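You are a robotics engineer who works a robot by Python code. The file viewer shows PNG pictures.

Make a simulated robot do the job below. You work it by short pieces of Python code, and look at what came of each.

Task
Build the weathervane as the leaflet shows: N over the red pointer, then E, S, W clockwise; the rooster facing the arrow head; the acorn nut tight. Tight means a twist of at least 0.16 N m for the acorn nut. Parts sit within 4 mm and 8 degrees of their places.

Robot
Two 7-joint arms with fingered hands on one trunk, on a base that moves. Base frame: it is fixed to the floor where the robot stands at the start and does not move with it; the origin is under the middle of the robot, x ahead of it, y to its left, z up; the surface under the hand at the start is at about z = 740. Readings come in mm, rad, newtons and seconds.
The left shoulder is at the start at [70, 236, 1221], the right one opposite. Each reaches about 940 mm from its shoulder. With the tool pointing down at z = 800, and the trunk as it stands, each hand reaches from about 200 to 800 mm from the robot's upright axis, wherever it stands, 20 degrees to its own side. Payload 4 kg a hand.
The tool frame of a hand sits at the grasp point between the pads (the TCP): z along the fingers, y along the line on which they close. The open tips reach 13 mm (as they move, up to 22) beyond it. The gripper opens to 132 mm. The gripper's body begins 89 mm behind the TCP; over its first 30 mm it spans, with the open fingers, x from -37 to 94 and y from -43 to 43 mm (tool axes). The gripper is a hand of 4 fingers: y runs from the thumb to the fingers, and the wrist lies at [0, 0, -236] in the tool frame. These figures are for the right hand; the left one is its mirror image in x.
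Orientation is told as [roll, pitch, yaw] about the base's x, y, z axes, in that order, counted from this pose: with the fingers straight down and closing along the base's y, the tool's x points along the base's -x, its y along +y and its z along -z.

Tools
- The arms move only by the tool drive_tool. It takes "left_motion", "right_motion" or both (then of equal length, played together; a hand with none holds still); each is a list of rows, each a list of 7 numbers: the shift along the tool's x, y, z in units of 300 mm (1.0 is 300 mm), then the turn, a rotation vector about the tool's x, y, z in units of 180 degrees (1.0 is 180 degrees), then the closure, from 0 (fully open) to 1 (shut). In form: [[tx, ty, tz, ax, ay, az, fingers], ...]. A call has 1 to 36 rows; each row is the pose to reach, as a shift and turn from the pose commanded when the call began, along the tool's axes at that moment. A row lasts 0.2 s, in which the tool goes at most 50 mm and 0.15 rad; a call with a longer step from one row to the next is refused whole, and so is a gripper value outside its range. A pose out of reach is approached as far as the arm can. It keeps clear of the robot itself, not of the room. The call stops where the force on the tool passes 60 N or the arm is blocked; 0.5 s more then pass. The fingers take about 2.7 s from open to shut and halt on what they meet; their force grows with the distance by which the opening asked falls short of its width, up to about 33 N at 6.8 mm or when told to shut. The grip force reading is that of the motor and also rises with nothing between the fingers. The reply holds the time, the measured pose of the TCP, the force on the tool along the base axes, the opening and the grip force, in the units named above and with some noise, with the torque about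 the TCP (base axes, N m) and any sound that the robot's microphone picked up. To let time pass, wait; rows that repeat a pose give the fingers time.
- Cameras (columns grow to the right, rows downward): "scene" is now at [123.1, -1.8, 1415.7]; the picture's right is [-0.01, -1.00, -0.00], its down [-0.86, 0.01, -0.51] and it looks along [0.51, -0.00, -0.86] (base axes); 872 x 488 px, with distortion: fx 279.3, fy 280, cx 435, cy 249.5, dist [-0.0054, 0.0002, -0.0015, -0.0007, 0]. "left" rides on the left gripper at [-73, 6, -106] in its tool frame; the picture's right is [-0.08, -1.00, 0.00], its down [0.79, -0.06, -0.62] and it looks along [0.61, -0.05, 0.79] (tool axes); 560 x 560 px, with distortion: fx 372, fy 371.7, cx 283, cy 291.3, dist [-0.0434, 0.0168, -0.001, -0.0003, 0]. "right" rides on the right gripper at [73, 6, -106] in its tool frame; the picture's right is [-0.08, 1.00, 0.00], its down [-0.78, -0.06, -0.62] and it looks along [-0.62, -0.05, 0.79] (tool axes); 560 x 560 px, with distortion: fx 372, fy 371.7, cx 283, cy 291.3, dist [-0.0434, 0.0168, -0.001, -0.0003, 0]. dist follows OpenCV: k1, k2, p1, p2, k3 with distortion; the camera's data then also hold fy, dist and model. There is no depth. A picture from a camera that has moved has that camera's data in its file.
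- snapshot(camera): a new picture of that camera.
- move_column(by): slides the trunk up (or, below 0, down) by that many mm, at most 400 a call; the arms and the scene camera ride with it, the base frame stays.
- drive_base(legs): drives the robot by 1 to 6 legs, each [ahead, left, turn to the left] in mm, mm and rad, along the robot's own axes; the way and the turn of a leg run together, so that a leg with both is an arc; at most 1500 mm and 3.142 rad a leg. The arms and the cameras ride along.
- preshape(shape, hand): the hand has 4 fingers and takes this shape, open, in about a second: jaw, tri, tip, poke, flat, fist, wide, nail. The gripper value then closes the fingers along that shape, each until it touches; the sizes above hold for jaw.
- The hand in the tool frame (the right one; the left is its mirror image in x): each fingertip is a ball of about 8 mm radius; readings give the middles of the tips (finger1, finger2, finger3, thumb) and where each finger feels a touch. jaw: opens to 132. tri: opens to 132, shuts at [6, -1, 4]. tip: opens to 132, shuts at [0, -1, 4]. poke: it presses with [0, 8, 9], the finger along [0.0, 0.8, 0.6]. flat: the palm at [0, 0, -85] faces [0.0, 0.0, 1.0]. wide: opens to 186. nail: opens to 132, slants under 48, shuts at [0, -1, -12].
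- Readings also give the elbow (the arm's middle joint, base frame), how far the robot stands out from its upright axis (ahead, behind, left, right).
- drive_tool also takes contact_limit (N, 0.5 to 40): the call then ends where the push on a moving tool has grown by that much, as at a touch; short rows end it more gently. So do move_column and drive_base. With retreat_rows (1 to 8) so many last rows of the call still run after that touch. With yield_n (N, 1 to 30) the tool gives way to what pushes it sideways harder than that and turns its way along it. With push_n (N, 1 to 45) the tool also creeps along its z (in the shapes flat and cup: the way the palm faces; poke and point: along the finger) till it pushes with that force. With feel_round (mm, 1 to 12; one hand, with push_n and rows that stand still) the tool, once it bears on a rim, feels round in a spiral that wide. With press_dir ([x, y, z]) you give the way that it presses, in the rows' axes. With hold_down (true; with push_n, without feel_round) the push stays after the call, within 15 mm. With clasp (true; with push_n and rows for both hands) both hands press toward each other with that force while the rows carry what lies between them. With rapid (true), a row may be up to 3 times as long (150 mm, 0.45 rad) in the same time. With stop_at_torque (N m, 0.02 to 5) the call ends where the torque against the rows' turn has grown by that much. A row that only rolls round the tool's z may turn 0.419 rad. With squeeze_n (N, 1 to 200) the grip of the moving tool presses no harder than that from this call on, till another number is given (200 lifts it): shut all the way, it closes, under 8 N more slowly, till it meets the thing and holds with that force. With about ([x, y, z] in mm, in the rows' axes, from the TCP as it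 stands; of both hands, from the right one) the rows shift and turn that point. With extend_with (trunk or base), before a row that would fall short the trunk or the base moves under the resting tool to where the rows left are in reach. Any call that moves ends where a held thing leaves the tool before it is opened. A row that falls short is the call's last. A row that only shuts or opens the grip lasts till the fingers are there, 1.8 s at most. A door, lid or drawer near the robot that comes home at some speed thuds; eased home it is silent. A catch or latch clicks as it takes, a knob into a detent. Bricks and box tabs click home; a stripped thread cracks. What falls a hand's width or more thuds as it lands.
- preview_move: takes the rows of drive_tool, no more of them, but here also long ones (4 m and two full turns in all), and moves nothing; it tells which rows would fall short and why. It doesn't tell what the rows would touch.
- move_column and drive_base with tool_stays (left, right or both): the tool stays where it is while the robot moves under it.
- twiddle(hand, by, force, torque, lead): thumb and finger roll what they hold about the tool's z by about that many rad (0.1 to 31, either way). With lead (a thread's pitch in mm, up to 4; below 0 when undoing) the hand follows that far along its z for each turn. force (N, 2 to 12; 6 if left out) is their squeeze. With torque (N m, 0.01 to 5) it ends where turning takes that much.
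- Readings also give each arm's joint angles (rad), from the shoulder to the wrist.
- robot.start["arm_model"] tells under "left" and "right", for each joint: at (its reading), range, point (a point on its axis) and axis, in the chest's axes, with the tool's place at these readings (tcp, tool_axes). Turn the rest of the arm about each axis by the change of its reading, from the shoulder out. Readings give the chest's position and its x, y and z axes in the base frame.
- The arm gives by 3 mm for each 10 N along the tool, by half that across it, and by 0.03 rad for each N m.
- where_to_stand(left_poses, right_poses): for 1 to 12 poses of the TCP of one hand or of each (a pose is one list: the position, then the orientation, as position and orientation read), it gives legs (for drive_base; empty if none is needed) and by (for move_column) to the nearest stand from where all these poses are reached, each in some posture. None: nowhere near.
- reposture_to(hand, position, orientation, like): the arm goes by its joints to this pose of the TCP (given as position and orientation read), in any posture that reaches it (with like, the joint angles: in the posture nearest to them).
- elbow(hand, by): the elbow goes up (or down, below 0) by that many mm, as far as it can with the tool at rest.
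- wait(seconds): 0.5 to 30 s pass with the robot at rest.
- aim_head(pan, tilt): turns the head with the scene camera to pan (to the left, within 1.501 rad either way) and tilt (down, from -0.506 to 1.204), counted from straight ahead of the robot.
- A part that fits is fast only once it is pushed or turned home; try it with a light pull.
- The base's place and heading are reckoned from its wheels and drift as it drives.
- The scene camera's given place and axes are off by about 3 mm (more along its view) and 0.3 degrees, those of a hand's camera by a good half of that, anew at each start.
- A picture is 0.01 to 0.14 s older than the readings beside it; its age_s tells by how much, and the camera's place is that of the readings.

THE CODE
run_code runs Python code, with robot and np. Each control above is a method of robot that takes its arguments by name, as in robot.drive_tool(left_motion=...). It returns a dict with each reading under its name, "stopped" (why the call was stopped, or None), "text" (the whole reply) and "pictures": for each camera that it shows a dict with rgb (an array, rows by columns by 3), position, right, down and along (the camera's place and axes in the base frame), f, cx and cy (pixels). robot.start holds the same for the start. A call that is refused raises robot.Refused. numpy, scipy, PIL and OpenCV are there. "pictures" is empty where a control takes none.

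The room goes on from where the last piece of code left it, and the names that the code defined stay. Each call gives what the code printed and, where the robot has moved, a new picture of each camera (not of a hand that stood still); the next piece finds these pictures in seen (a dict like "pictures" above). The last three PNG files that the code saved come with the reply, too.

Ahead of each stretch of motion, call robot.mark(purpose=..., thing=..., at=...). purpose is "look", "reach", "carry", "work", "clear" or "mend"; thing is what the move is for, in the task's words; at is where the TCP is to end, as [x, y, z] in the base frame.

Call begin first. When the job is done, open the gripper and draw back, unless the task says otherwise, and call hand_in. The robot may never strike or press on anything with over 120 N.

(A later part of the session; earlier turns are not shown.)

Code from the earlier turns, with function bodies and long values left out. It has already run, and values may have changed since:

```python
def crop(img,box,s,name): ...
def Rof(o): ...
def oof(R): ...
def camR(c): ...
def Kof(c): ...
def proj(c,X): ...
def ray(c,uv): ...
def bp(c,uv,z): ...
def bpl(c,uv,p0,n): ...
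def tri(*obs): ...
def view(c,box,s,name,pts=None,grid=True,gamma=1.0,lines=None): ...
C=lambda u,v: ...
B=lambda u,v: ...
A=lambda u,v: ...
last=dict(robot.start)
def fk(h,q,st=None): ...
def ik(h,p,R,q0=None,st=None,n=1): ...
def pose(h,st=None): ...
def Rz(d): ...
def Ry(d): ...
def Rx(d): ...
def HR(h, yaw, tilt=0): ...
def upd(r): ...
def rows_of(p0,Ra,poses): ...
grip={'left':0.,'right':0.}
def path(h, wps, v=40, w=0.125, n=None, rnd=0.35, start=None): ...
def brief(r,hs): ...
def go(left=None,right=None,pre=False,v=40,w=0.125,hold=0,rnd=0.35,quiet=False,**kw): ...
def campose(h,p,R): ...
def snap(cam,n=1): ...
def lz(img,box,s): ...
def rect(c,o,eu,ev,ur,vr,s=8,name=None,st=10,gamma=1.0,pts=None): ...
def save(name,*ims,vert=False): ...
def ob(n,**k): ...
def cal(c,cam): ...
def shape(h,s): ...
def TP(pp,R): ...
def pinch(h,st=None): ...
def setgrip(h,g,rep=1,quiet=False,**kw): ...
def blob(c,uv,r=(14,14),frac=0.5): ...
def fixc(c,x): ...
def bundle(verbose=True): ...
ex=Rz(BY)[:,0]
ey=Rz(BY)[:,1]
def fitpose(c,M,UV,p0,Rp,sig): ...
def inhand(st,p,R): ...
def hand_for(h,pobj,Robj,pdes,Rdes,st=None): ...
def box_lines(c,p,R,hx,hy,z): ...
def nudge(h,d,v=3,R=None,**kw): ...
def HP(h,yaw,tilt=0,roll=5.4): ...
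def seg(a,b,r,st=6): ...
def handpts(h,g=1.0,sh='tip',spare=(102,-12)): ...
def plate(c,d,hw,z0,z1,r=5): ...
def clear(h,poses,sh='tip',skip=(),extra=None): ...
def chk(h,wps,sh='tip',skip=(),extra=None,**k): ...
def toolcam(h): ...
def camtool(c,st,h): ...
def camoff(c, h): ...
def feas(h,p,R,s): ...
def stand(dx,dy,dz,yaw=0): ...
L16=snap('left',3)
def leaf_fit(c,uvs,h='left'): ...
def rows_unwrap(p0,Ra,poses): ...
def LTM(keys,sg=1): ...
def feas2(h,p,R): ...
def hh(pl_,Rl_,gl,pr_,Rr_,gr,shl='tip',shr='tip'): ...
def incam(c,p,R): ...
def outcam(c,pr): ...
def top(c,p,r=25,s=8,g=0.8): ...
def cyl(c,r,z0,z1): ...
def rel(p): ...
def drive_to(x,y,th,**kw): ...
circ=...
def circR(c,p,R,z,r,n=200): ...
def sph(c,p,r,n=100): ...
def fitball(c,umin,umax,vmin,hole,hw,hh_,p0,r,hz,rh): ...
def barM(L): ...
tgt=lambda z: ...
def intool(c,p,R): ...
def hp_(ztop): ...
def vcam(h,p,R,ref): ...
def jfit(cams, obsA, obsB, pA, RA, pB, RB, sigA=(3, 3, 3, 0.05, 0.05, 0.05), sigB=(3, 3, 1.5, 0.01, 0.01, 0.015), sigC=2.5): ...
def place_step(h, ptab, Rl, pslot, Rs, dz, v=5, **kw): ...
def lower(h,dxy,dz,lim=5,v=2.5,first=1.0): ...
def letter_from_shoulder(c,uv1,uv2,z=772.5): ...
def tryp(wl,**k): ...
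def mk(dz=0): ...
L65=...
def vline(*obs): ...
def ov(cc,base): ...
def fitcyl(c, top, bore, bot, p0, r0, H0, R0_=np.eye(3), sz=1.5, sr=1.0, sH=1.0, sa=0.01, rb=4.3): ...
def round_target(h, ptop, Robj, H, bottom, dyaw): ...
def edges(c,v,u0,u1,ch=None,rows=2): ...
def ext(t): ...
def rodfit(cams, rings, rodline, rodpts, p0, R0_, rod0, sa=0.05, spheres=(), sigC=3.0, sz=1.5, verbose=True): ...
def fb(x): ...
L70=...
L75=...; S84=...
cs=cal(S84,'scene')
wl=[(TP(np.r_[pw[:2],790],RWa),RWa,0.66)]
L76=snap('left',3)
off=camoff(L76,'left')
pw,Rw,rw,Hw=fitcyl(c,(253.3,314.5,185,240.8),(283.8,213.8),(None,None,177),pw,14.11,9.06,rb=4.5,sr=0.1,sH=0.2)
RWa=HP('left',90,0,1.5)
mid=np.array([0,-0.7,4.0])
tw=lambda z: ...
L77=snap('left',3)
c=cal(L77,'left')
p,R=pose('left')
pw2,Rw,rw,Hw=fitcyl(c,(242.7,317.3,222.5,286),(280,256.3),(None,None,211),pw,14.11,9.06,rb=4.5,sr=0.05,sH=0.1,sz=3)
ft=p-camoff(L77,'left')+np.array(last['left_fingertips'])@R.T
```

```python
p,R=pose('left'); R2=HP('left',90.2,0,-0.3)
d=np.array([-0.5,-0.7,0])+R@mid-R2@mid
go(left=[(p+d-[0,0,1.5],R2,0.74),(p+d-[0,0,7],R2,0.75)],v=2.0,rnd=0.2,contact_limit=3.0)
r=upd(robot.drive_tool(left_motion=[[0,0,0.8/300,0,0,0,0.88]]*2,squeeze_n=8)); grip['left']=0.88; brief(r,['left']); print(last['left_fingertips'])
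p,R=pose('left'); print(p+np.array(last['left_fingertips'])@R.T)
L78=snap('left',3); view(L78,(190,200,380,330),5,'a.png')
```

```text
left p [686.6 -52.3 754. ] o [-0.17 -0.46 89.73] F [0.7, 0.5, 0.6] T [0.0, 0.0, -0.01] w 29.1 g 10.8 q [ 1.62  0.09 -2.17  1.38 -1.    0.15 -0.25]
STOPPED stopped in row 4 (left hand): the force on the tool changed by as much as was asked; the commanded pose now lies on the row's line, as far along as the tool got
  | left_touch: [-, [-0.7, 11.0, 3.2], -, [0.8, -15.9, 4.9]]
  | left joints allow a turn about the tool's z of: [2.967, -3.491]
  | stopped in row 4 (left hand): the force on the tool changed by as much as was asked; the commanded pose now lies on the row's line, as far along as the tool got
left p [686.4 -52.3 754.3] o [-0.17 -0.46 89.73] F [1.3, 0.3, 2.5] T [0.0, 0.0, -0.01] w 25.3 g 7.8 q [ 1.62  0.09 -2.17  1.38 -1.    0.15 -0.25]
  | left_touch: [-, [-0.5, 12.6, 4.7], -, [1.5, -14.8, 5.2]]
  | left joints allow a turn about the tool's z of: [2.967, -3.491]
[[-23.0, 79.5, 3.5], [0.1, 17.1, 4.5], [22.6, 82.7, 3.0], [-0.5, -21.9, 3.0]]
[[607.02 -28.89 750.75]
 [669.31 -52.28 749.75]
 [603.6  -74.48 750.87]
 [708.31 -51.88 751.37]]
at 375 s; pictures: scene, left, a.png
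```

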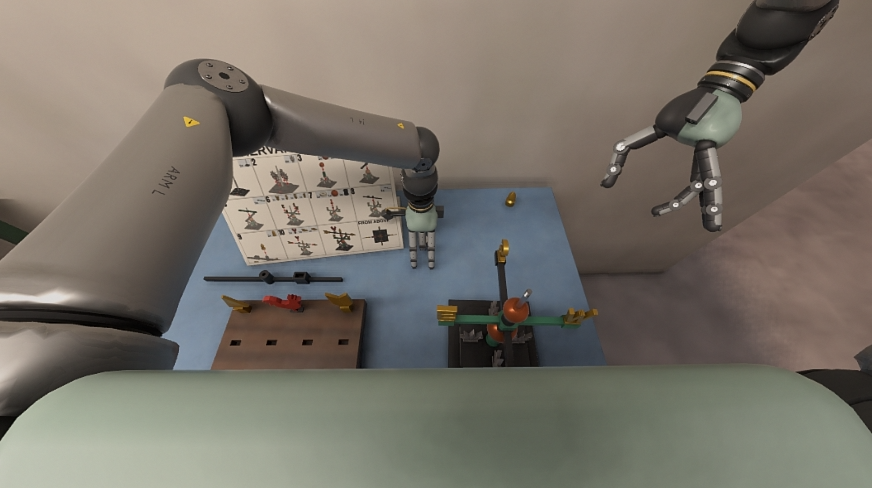

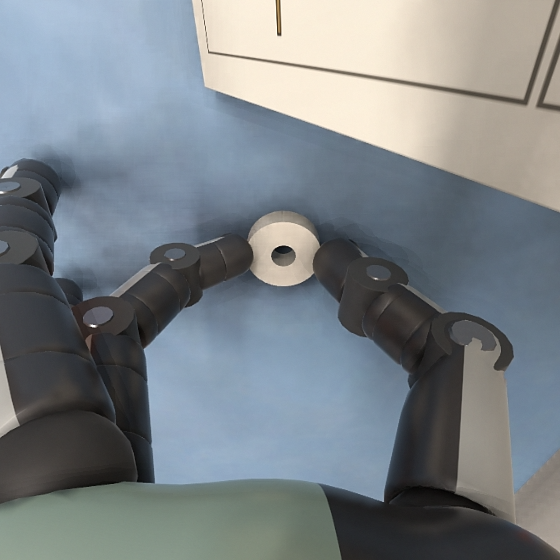

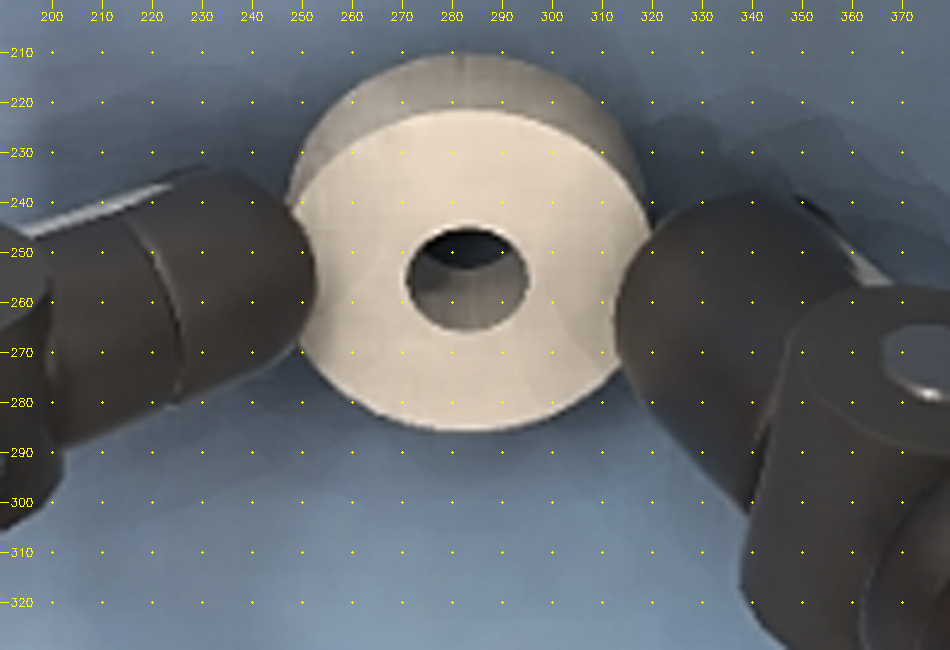

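```python
setgrip('left',0.70,1)
p,R=pose('left')
go(left=[(p+[0.3,0,-6],R,0.70)],v=1.6,contact_limit=3.0)
L79=snap('left',3); c=cal(L79,'left'); p,R=pose('left'); print(last['left_fingertips'])
ft=p-camoff(L79,'left')+np.array(last['left_fingertips'])@R.T; print(ft)
view(L79,(170,200,400,330),5,'a.png',lines=[sph(c,ft[1],7.8),sph(c,ft[3],9.3)])
```

```text
left p [687.7 -52.7 752.4] o [-0.06 -0.46 89.73] F [-0.3, 0.5, 0.4] T [-0.03, 0.01, 0.0] w 36.3 g 0.1 q [ 1.62  0.09 -2.17  1.38 -1.    0.15 -0.26]
  | left_touch: [-, -, -, [6.0, -31.3, 13.0]]
  | left joints allow a turn about the tool's z of: [2.967, -3.491]
[[-22.5, 98.2, -8.7], [0.9, 18.9, 3.4], [22.9, 97.1, -6.8], [-0.1, -27.6, 2.6]]
left p [687.6 -52.7 755. ] o [-0.17 -0.46 89.73] F [0.4, -0.3, 1.8] T [-0.04, 0.05, 0.02] w 40.1 g 0.1 q [ 1.62  0.09 -2.17  1.39 -1.    0.15 -0.25]
STOPPED stopped in row 3 (left hand): the force on the tool changed by as much as was asked; the commanded pose now lies on the row's line, as far along as the tool got
  | left_touch: [-, [2.2, 27.3, 15.0], -, -]
  | left joints allow a turn about the tool's z of: [2.967, -3.491]
  | stopped in row 3 (left hand): the force on the tool changed by as much as was asked; the commanded pose now lies on the row's line, as far along as the tool got
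[[-23.1, 103.4, -12.1], [-0.5, 28.2, 4.9], [23.1, 102.6, -12.1], [-0.1, -31.0, 3.9]]
[[584.45 -27.68 766.21]
 [659.59 -50.5  749.26]
 [585.03 -73.88 765.84]
 [718.78 -51.2  750.43]]
at 378 s; pictures: scene, left, a.png
```

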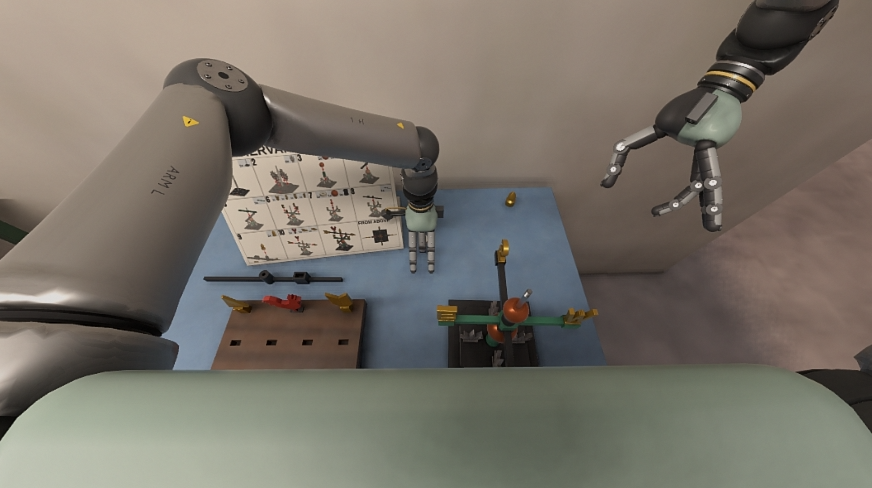

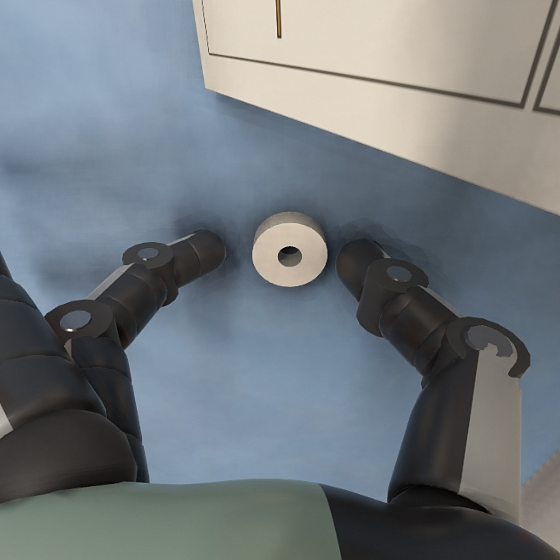

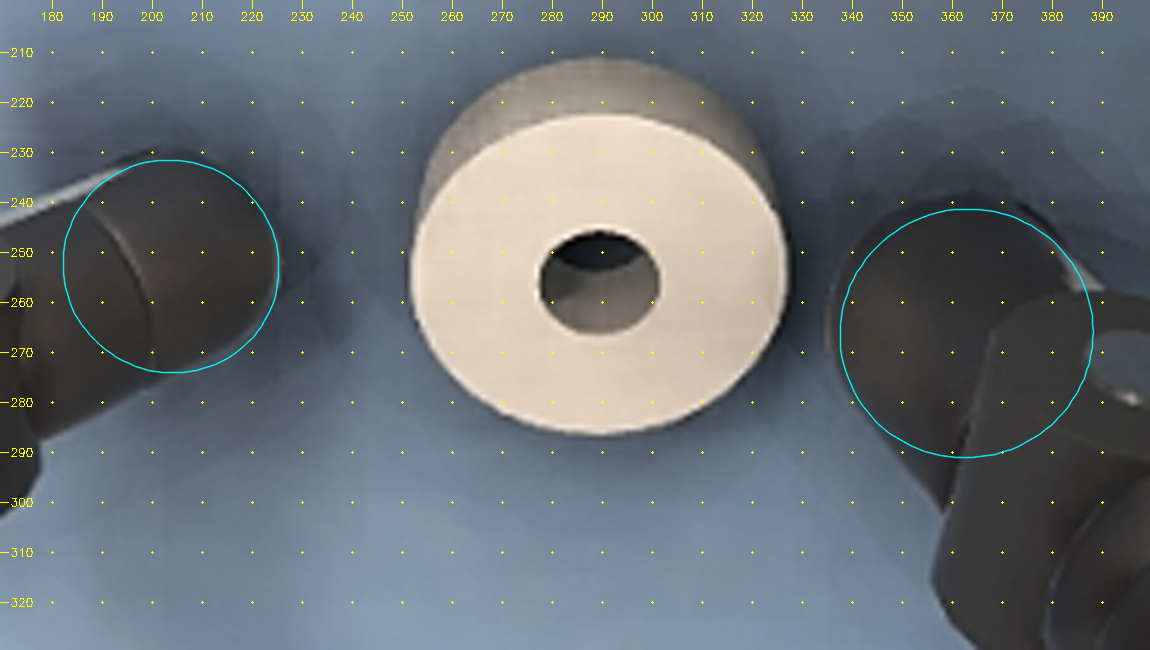

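```python
R85=snap('right',4); S85=snap('scene',4); cr=cal(R85,'right'); cs=cal(S85,'scene')
view(R85,(135,60,235,150),8,'a.png',gamma=0.6)
view(L65,(380,50,460,120),9,'b.png',gamma=0.6)
view(L70,(0,0,560,560),1.2,'c.png',grid=False) if False else None
```

```text
at 378 s; pictures: a.png, b.png
```

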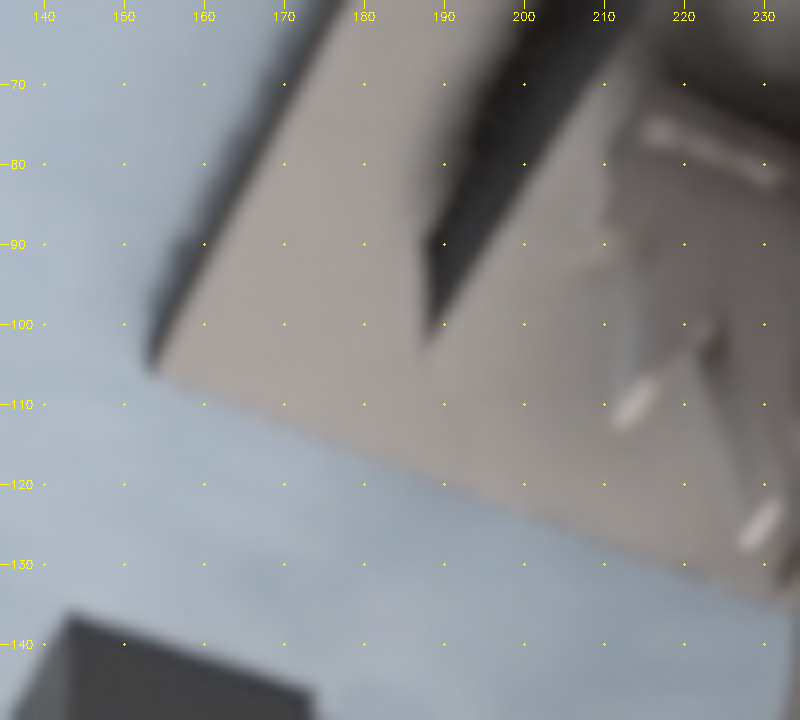

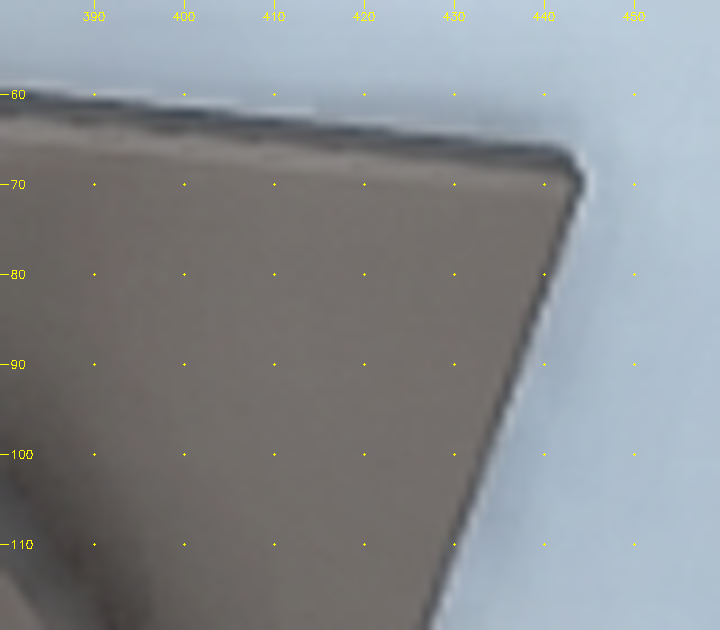

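```python
c65=cal(L65,'left')
print(tri((c65,(444,71)),(cr,(153.5,106))), bp(c65,(442,66),740), bp(cr,(153,99),740))
for z in(746,748,750): print(z,bp(c65,(444,71),z),bp(cr,(153.5,106),z))
print('plinth',bp(cr,(188,103.5),769.7),bp(cr,(187.5,90),748))
view(L16,(60,0,560,120),2.5,'a.png',gamma=0.6)
cL16=cal(L16,'left')
```

```text
(array([ 510.17, -116.17,  745.92]), [2.2, 1.3]) [ 510.54 -114.34  740.  ] [ 510.86 -121.87  740.  ]
746 [ 511.58 -115.59  746.  ] [ 508.85 -117.02  746.  ]
748 [ 511.04 -114.85  748.  ] [ 509.52 -119.07  748.  ]
750 [ 510.5  -114.12  750.  ] [ 510.19 -121.11  750.  ]
plinth [ 482.75 -162.99  769.7 ] [ 481.87 -161.88  748.  ]
at 378 s; pictures: a.png
```

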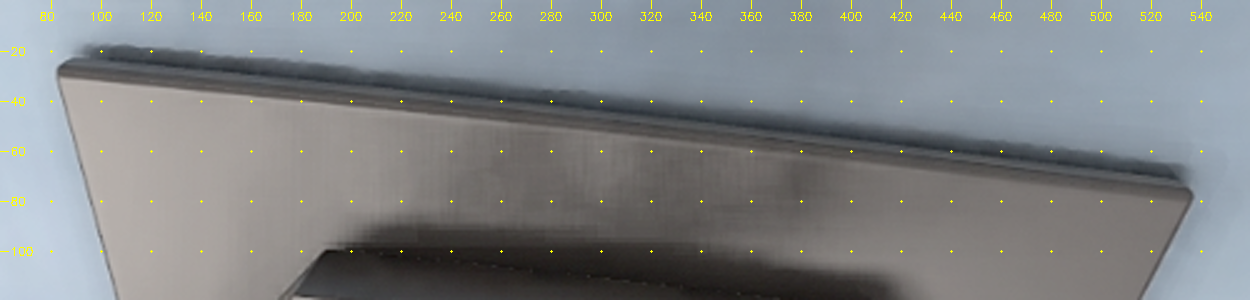

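```python
r=upd(robot.drive_tool(left_motion=[[0,-1.5/300,0,0,0,0,0.86]]*2,squeeze_n=4)); grip['left']=0.86; brief(r,['left']); print(last['left_fingertips'])
L80=snap('left',3); c=cal(L80,'left'); view(L80,(190,200,380,330),5,'a.png')
corner=np.array([510.7,-116.1,748.]); wc=corner-7*(ex+ey)
p,R=pose('left'); Rc=Rz(43-89.7)@R
wl=[(p+[-3,0,9],R,0.86),(np.array([600,-88,p[2]+13]),Rz(-25)@R,0.86),(np.r_[wc[:2],p[2]+15],Rc,0.86)]
chk('left',wl+[(np.r_[wc[:2],756],Rc,0.75)],'tip'); r=go(left=wl,v=14,w=0.07,pre=True)
```

```text
left p [687.5 -51.9 754. ] o [-0.17 -0.46 89.73] F [0.7, 1.0, 1.1] T [0.05, -0.05, -0.02] w 24.1 g 3.7 q [ 1.62  0.09 -2.17  1.38 -1.    0.15 -0.26]
  | left_touch: [-, [0.6, 12.8, 5.3], -, [3.1, -21.0, 12.0]]
  | left joints allow a turn about the tool's z of: [2.967, -3.491]
[[-23.1, 103.4, -12.1], [0.2, 19.6, 5.6], [23.2, 102.5, -10.9], [0.4, -21.4, 4.0]]
clear {'table': (2, 24)}
17 rows: every row is in reach
left fingertips at the last pose, as now bent (base frame): [[451.0, -32.0, 781.0], [491.0, -108.0, 764.0], [418.0, -64.0, 780.0], [520.0, -139.0, 765.0]]
at 379 s; pictures: scene, left, a.png
```

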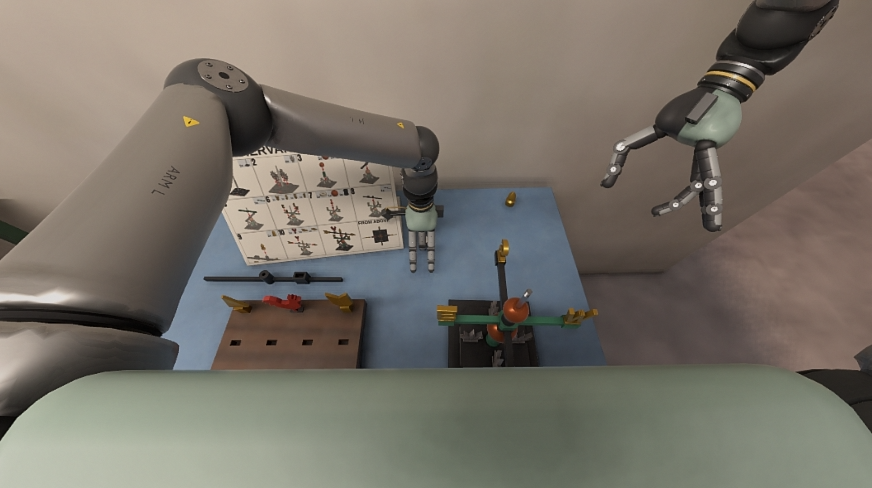

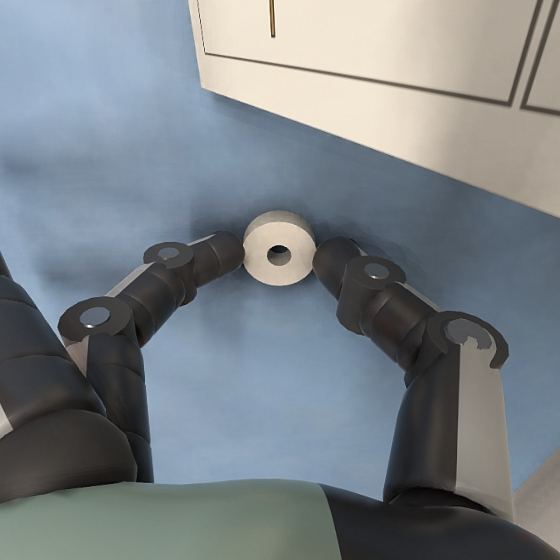

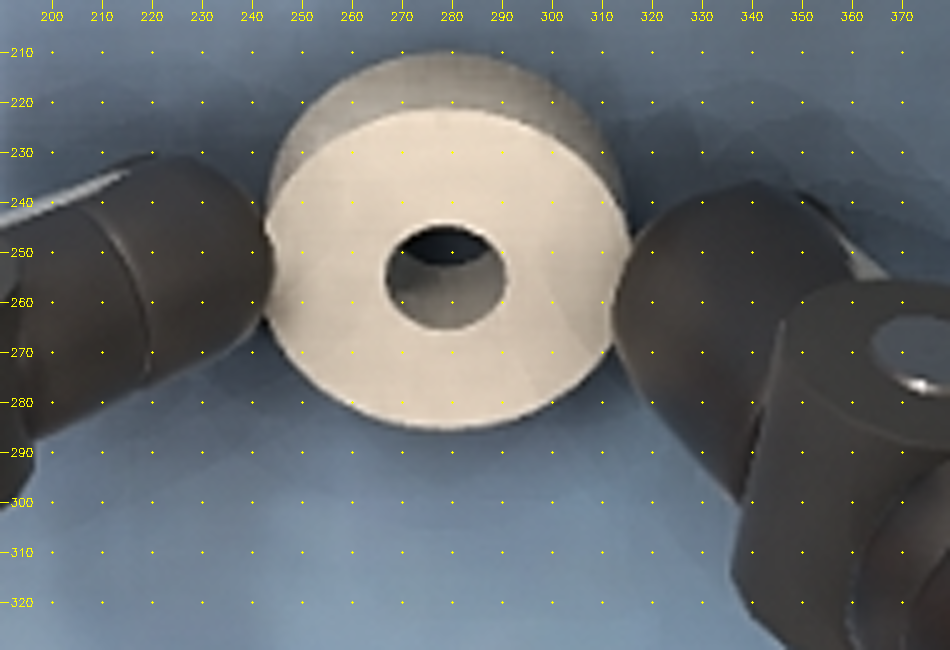

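```python
robot.mark(purpose='mend',thing='white washer',at=[float(wc[0]),float(wc[1]),762.])
go(left=wl,v=14,w=0.07)
L81=snap('left',3); c=cal(L81,'left'); print(last['left_fingertips'])
view(L81,(170,170,400,370),4,'a.png',gamma=0.8,lines=[proj(c,[corner-60*ex,corner,corner-60*ey])])
```

```text
left p [ 505.  -122.6  769.1] o [-0.11 -0.34 43.09] F [0.0, -0.2, -0.7] T [-0.01, -0.02, 0.02] w 24.0 g 3.9 q [ 1.68 -0.06 -2.15  1.88 -0.98 -0.07 -0.5 ]
  | left_touch: [-, [-0.1, 12.9, 5.2], -, [0.3, -13.7, 5.9]]
  | left joints allow a turn about the tool's z of: [2.618, -3.665]
[[-23.4, 89.6, -1.2], [-0.2, 19.4, 4.0], [22.8, 91.0, -2.6], [-0.2, -20.7, 2.7]]
at 383 s; pictures: scene, left, a.png
```

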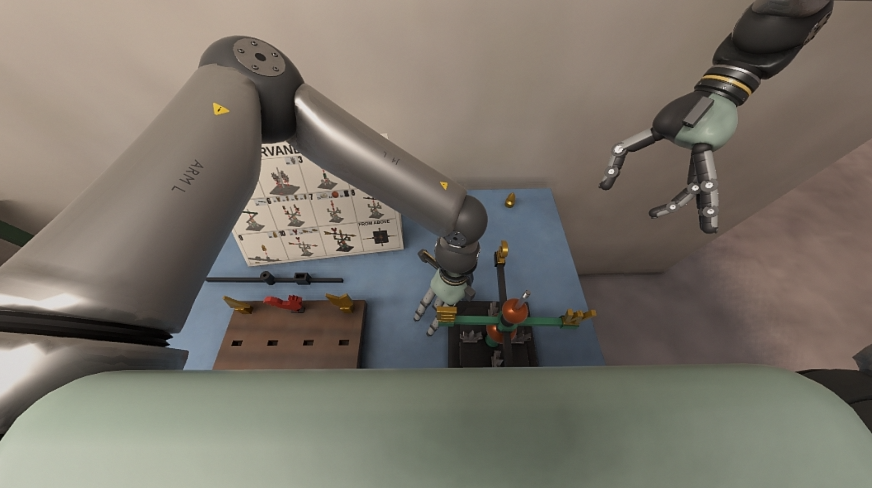

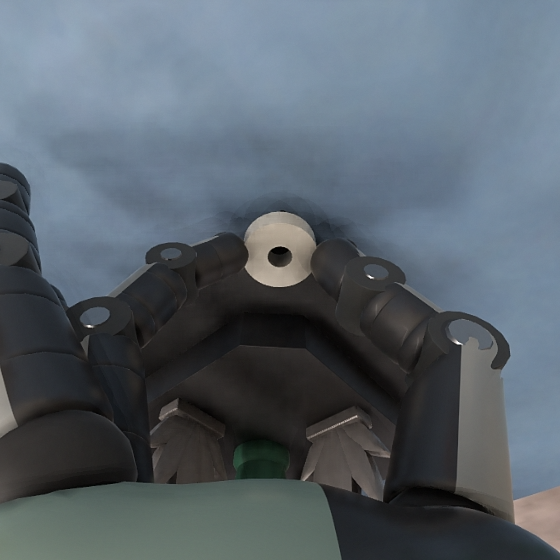

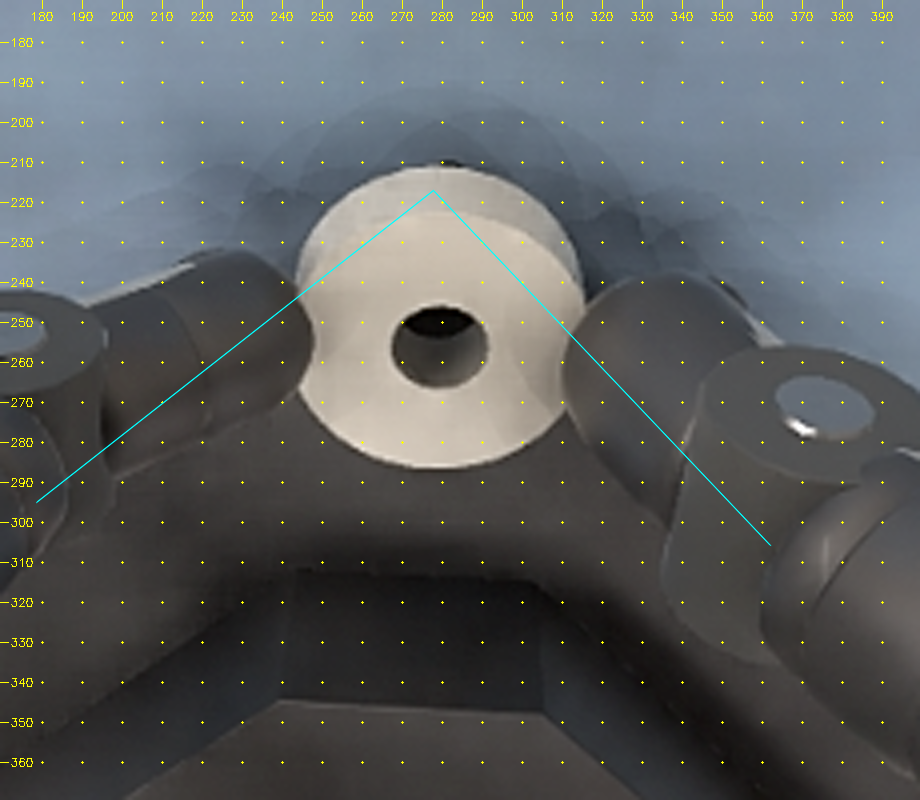

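```python
pw,Rw,rw,Hw=fitcyl(c,(None,None,222,286.5),(279.3,256.2),(None,None,211),np.r_[wc[:2],764],14.11,9.06,rb=4.5,sr=0.05,sH=0.1,sz=1.5)
cn=bp(c,(282,209.3),741); print('corner',cn, 'washer in plate frame',(pw-cn)@ex,(pw-cn)@ey)
d=(cn-7.3*(ex+ey)-pw); d[2]=0; print(d)
p,R=pose('left')
go(left=[(p+d-[0,0,3],R,0.86),(p+d-[0,0,10],R,0.86)],v=2.2,rnd=0.2,contact_limit=1.8)
L82=snap('left',3); view(L82,(170,170,400,370),4,'a.png',gamma=0.8)
```

```text
top [ 505.43 -122.66  763.46] r,H [14.11  9.05] axis [0. 0. 1.] res [ 0.2  0.1 -0.  -0.1 -0.2]
corner [ 511.86 -117.21  741.  ] washer in plate frame -6.244599052557426 -5.652975371486992
[-1.11 -1.61  0.  ]
left p [ 503.2 -124.6  761.7] o [-0.11 -0.34 43.09] F [0.8, 0.3, 1.4] T [-0.01, 0.01, -0.01] w 24.0 g 4.3 q [ 1.67 -0.07 -2.15  1.87 -0.98 -0.08 -0.5 ]
STOPPED stopped in row 7 (left hand): the force on the tool changed by as much as was asked; the commanded pose now lies on the row's line, as far along as the tool got
  | left_touch: [-, [-0.4, 13.1, 4.1], -, [0.1, -12.1, 5.0]]
  | left joints allow a turn about the tool's z of: [2.618, -3.665]
  | stopped in row 7 (left hand): the force on the tool changed by as much as was asked; the commanded pose now lies on the row's line, as far along as the tool got
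at 385 s; pictures: scene, left, a.png
```

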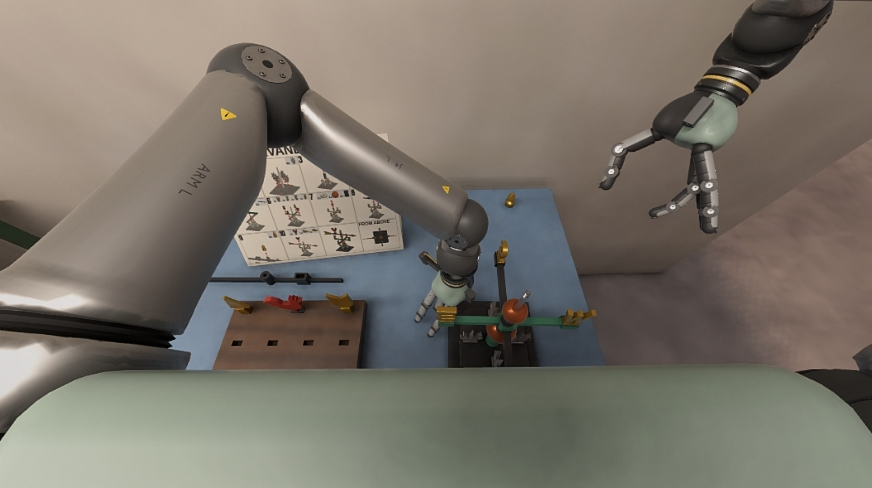

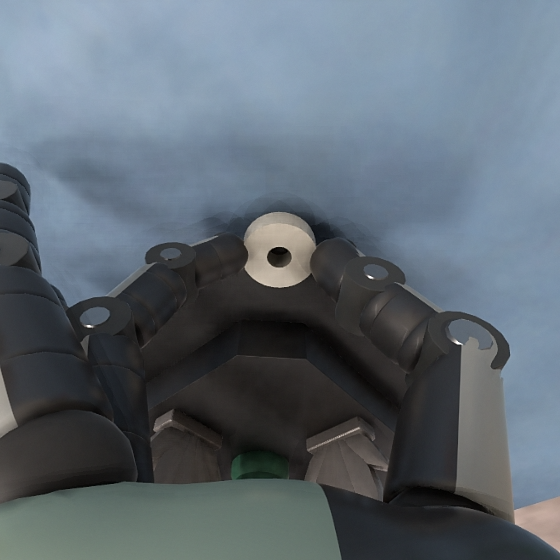

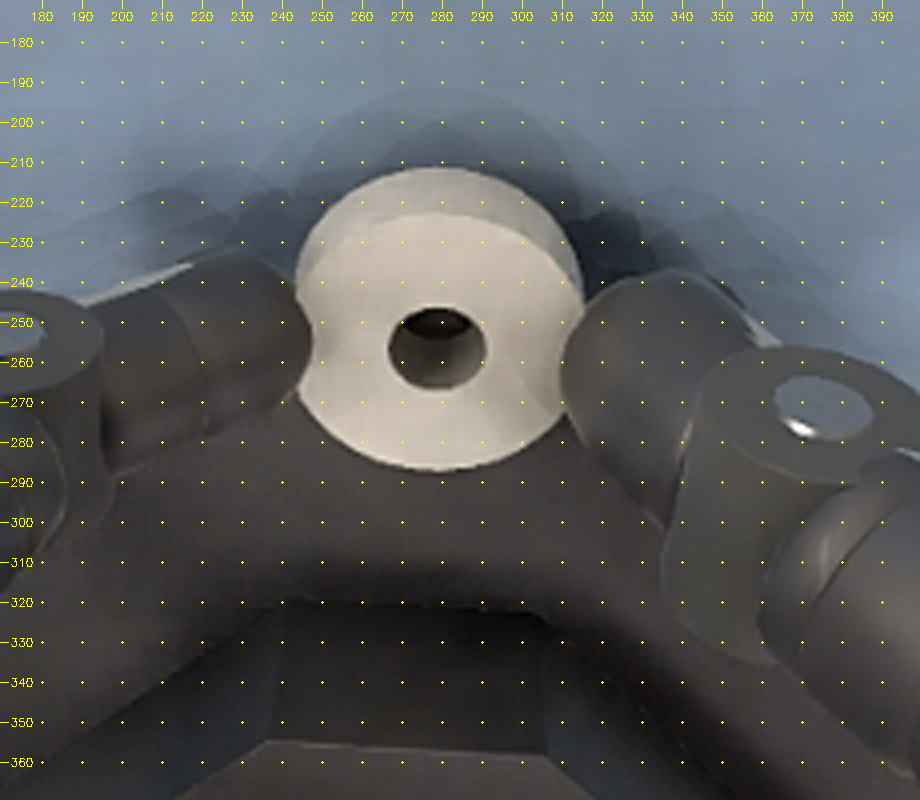

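```python
setgrip('left',0.73,1,squeeze_n=9)
p,R=pose('left'); R2=HP('left',43.1,0,1.5); d=R@mid-R2@mid
go(left=[(p+d-[0,0,5.0],R2,0.73)],v=2.5,contact_limit=2.5)
L83=snap('left',3); c=cal(L83,'left'); p,R=pose('left'); ft=p-camoff(L83,'left')+np.array(last['left_fingertips'])@R.T; print(ft)
view(L83,(190,200,380,330),5,'a.png',lines=[sph(c,ft[1],7.8),sph(c,ft[3],9.3)])
```

```text
left p [ 503.1 -124.5  761.4] o [-0.11 -0.34 43.09] F [0.2, 0.3, -0.4] T [-0.03, 0.0, 0.03] w 35.5 g 0.0 q [ 1.67 -0.07 -2.15  1.87 -0.98 -0.08 -0.5 ]
  | left joints allow a turn about the tool's z of: [2.618, -3.665]
[[-22.8, 98.2, -7.8], [-0.3, 26.0, 4.4], [22.7, 99.0, -9.0], [-0.1, -27.1, 4.4]]
left p [ 503.7 -125.3  757.2] o [ 1.43 -0.23 42.97] F [0.0, 0.1, -0.5] T [-0.02, -0.02, 0.0] w 35.6 g 0.0 q [ 1.66 -0.09 -2.16  1.83 -0.99 -0.04 -0.52]
  | left joints allow a turn about the tool's z of: [2.618, -3.665]
[[ 451.91  -34.65  770.82]
 [ 486.62 -105.11  754.14]
 [ 418.99  -67.23  770.5 ]
 [ 522.66 -144.08  752.82]]
at 388 s; pictures: scene, left, a.png
```

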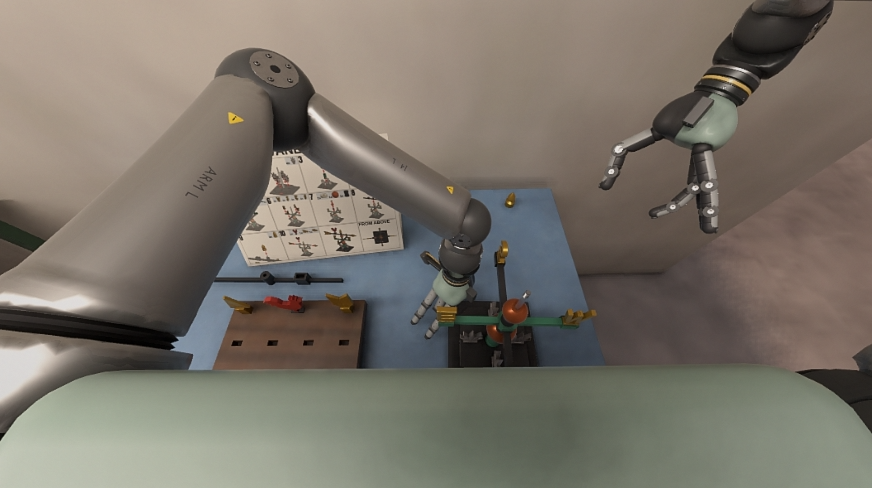

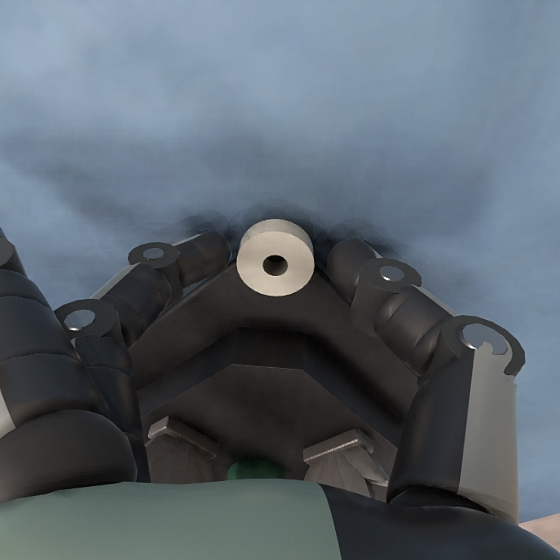

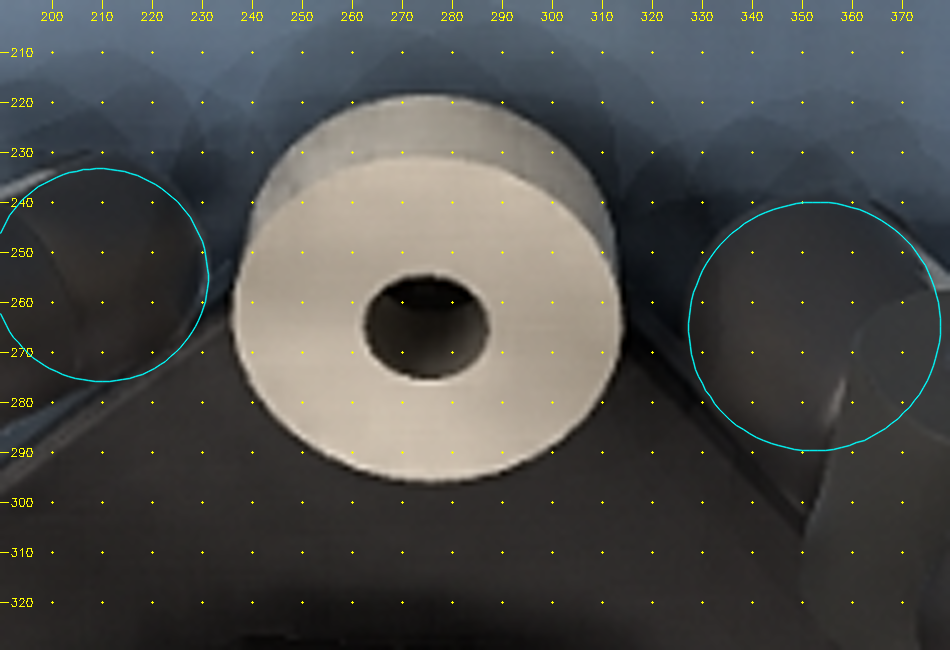

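```python
r=upd(robot.drive_tool(left_motion=[[0,1.2/300,0.3/300,0,0,0,0.86]]*3,squeeze_n=8)); grip['left']=0.86; brief(r,['left']); print(last['left_fingertips'])
L84=snap('left',3); c=cal(L84,'left'); view(L84,(190,200,380,330),5,'a.png')
```

```text
left p [ 503.4 -123.8  757.4] o [ 1.43 -0.06 43.09] F [0.5, 0.2, 0.2] T [-0.01, 0.0, 0.02] w 26.1 g 3.6 q [ 1.66 -0.08 -2.16  1.83 -0.98 -0.05 -0.52]
  | left_touch: [-, [0.1, 13.0, 5.2], -, [0.8, -14.7, 3.9]]
  | left joints allow a turn about the tool's z of: [2.618, -3.665]
[[-22.4, 96.4, -7.0], [-0.3, 18.9, 5.0], [23.8, 97.3, -7.2], [-0.1, -21.9, 2.9]]
at 389 s; pictures: scene, left, a.png
```

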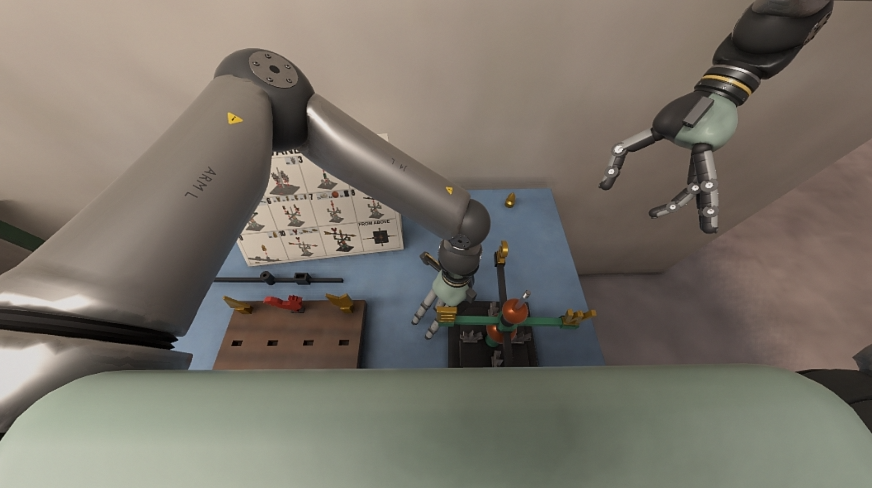

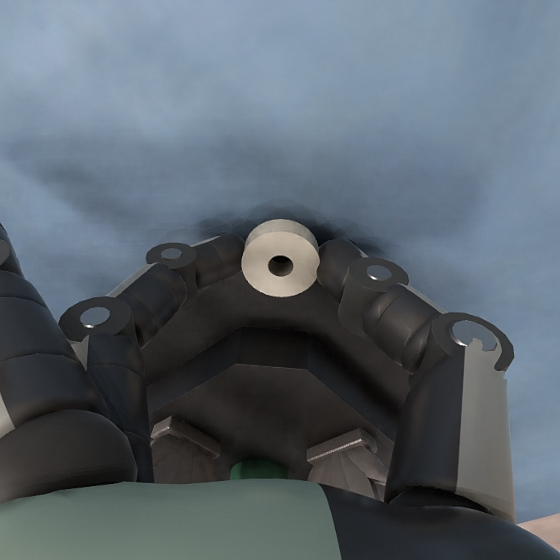

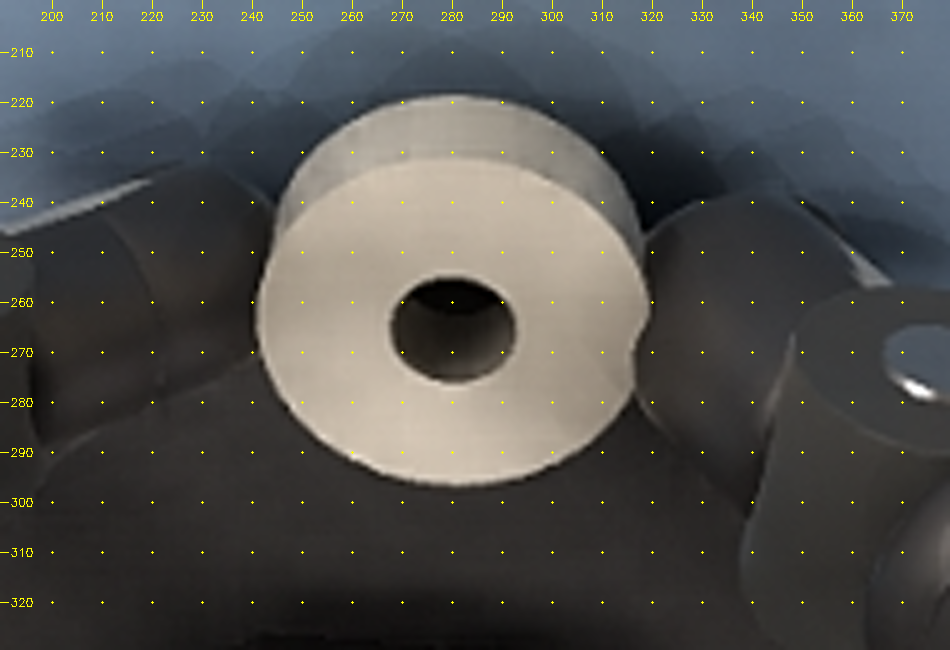

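```python
off=camoff(L84,'left')
pw,Rw,rw,Hw=fitcyl(c,(240.5,None,230.7,296.7),(280.2,265.5),(None,None,218.3),np.array([504,-124,757.]),14.11,9.06,rb=4.5,sr=0.05,sH=0.1,sa=0.02,sz=3)
wain=incam(c,pw,Rw)
pd,Rd=round_target('left',pw+off,Rw,9.06,np.array([406.8,-212.4,1050.7+12]),0)
print(pd,np.degrees(oof(Rd)))
p,R=pose('left')
wl=[(p+[2,2,22],R,0.86),(np.array([540,-85,860.]),R,0.86),(np.array([525,-100,1010.]),R,0.86),(np.array([470,-155,1088.]),Rd,0.86),(pd+[12,12,12],Rd,0.86),(pd,Rd,0.86)]
chk('left',wl+[(pd-[0,0,75],Rd,0.72)],'tip',skip=('sballP','spacerP')); r=go(left=wl+[(pd-[0,0,75],Rd,0.86)],v=22,pre=True)
if 'every row' in r['text']:
    robot.mark(purpose='carry',thing='white washer',at=[float(v) for v in pd])
    go(left=wl,v=20,w=0.08,squeeze_n=6)
    L85=snap('left',3); R86=snap('right',3); S86=snap('scene',4)
    view(L85,(220,110,350,320),5,'a.png')
    view(R86,(255,295,335,365),10,'b.png',gamma=0.8)
    view(S86,(495,250,570,335),10,'c.png',gamma=0.7)
```

```text
top [ 504.03 -123.52  757.6 ] r,H [14.11  9.06] axis [ 0. -0.  1.] res [ 0.1 -0.  -0.  -0.1  0.1 -0. ]
[ 405.72 -213.42 1070.37] [ 1.38 -0.06 43.09]
clear {'table': (7, 0), 'rod': (5, 47)}
27 rows: every row is in reach
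left fingertips at the last pose, as now bent (base frame): [[356.0, -127.0, 1004.0], [392.0, -199.0, 990.0], [322.0, -158.0, 1004.0], [420.0, -229.0, 991.0]]
left p [ 405.1 -212.1 1069.7] o [ 1.43 -0.17 43.09] F [0.3, 0.5, -0.7] T [-0.05, -0.02, 0.02] w 25.1 g 3.0 q [ 2.3  -0.15 -1.55  1.97 -1.15  0.63 -0.12]
  | left_touch: [-, [-0.6, 13.9, 5.0], -, [0.1, -14.1, 2.8]]
  | left joints allow a turn about the tool's z of: [3.142, -3.142]
at 394 s; pictures: scene, left, a.png, b.png, c.png
```

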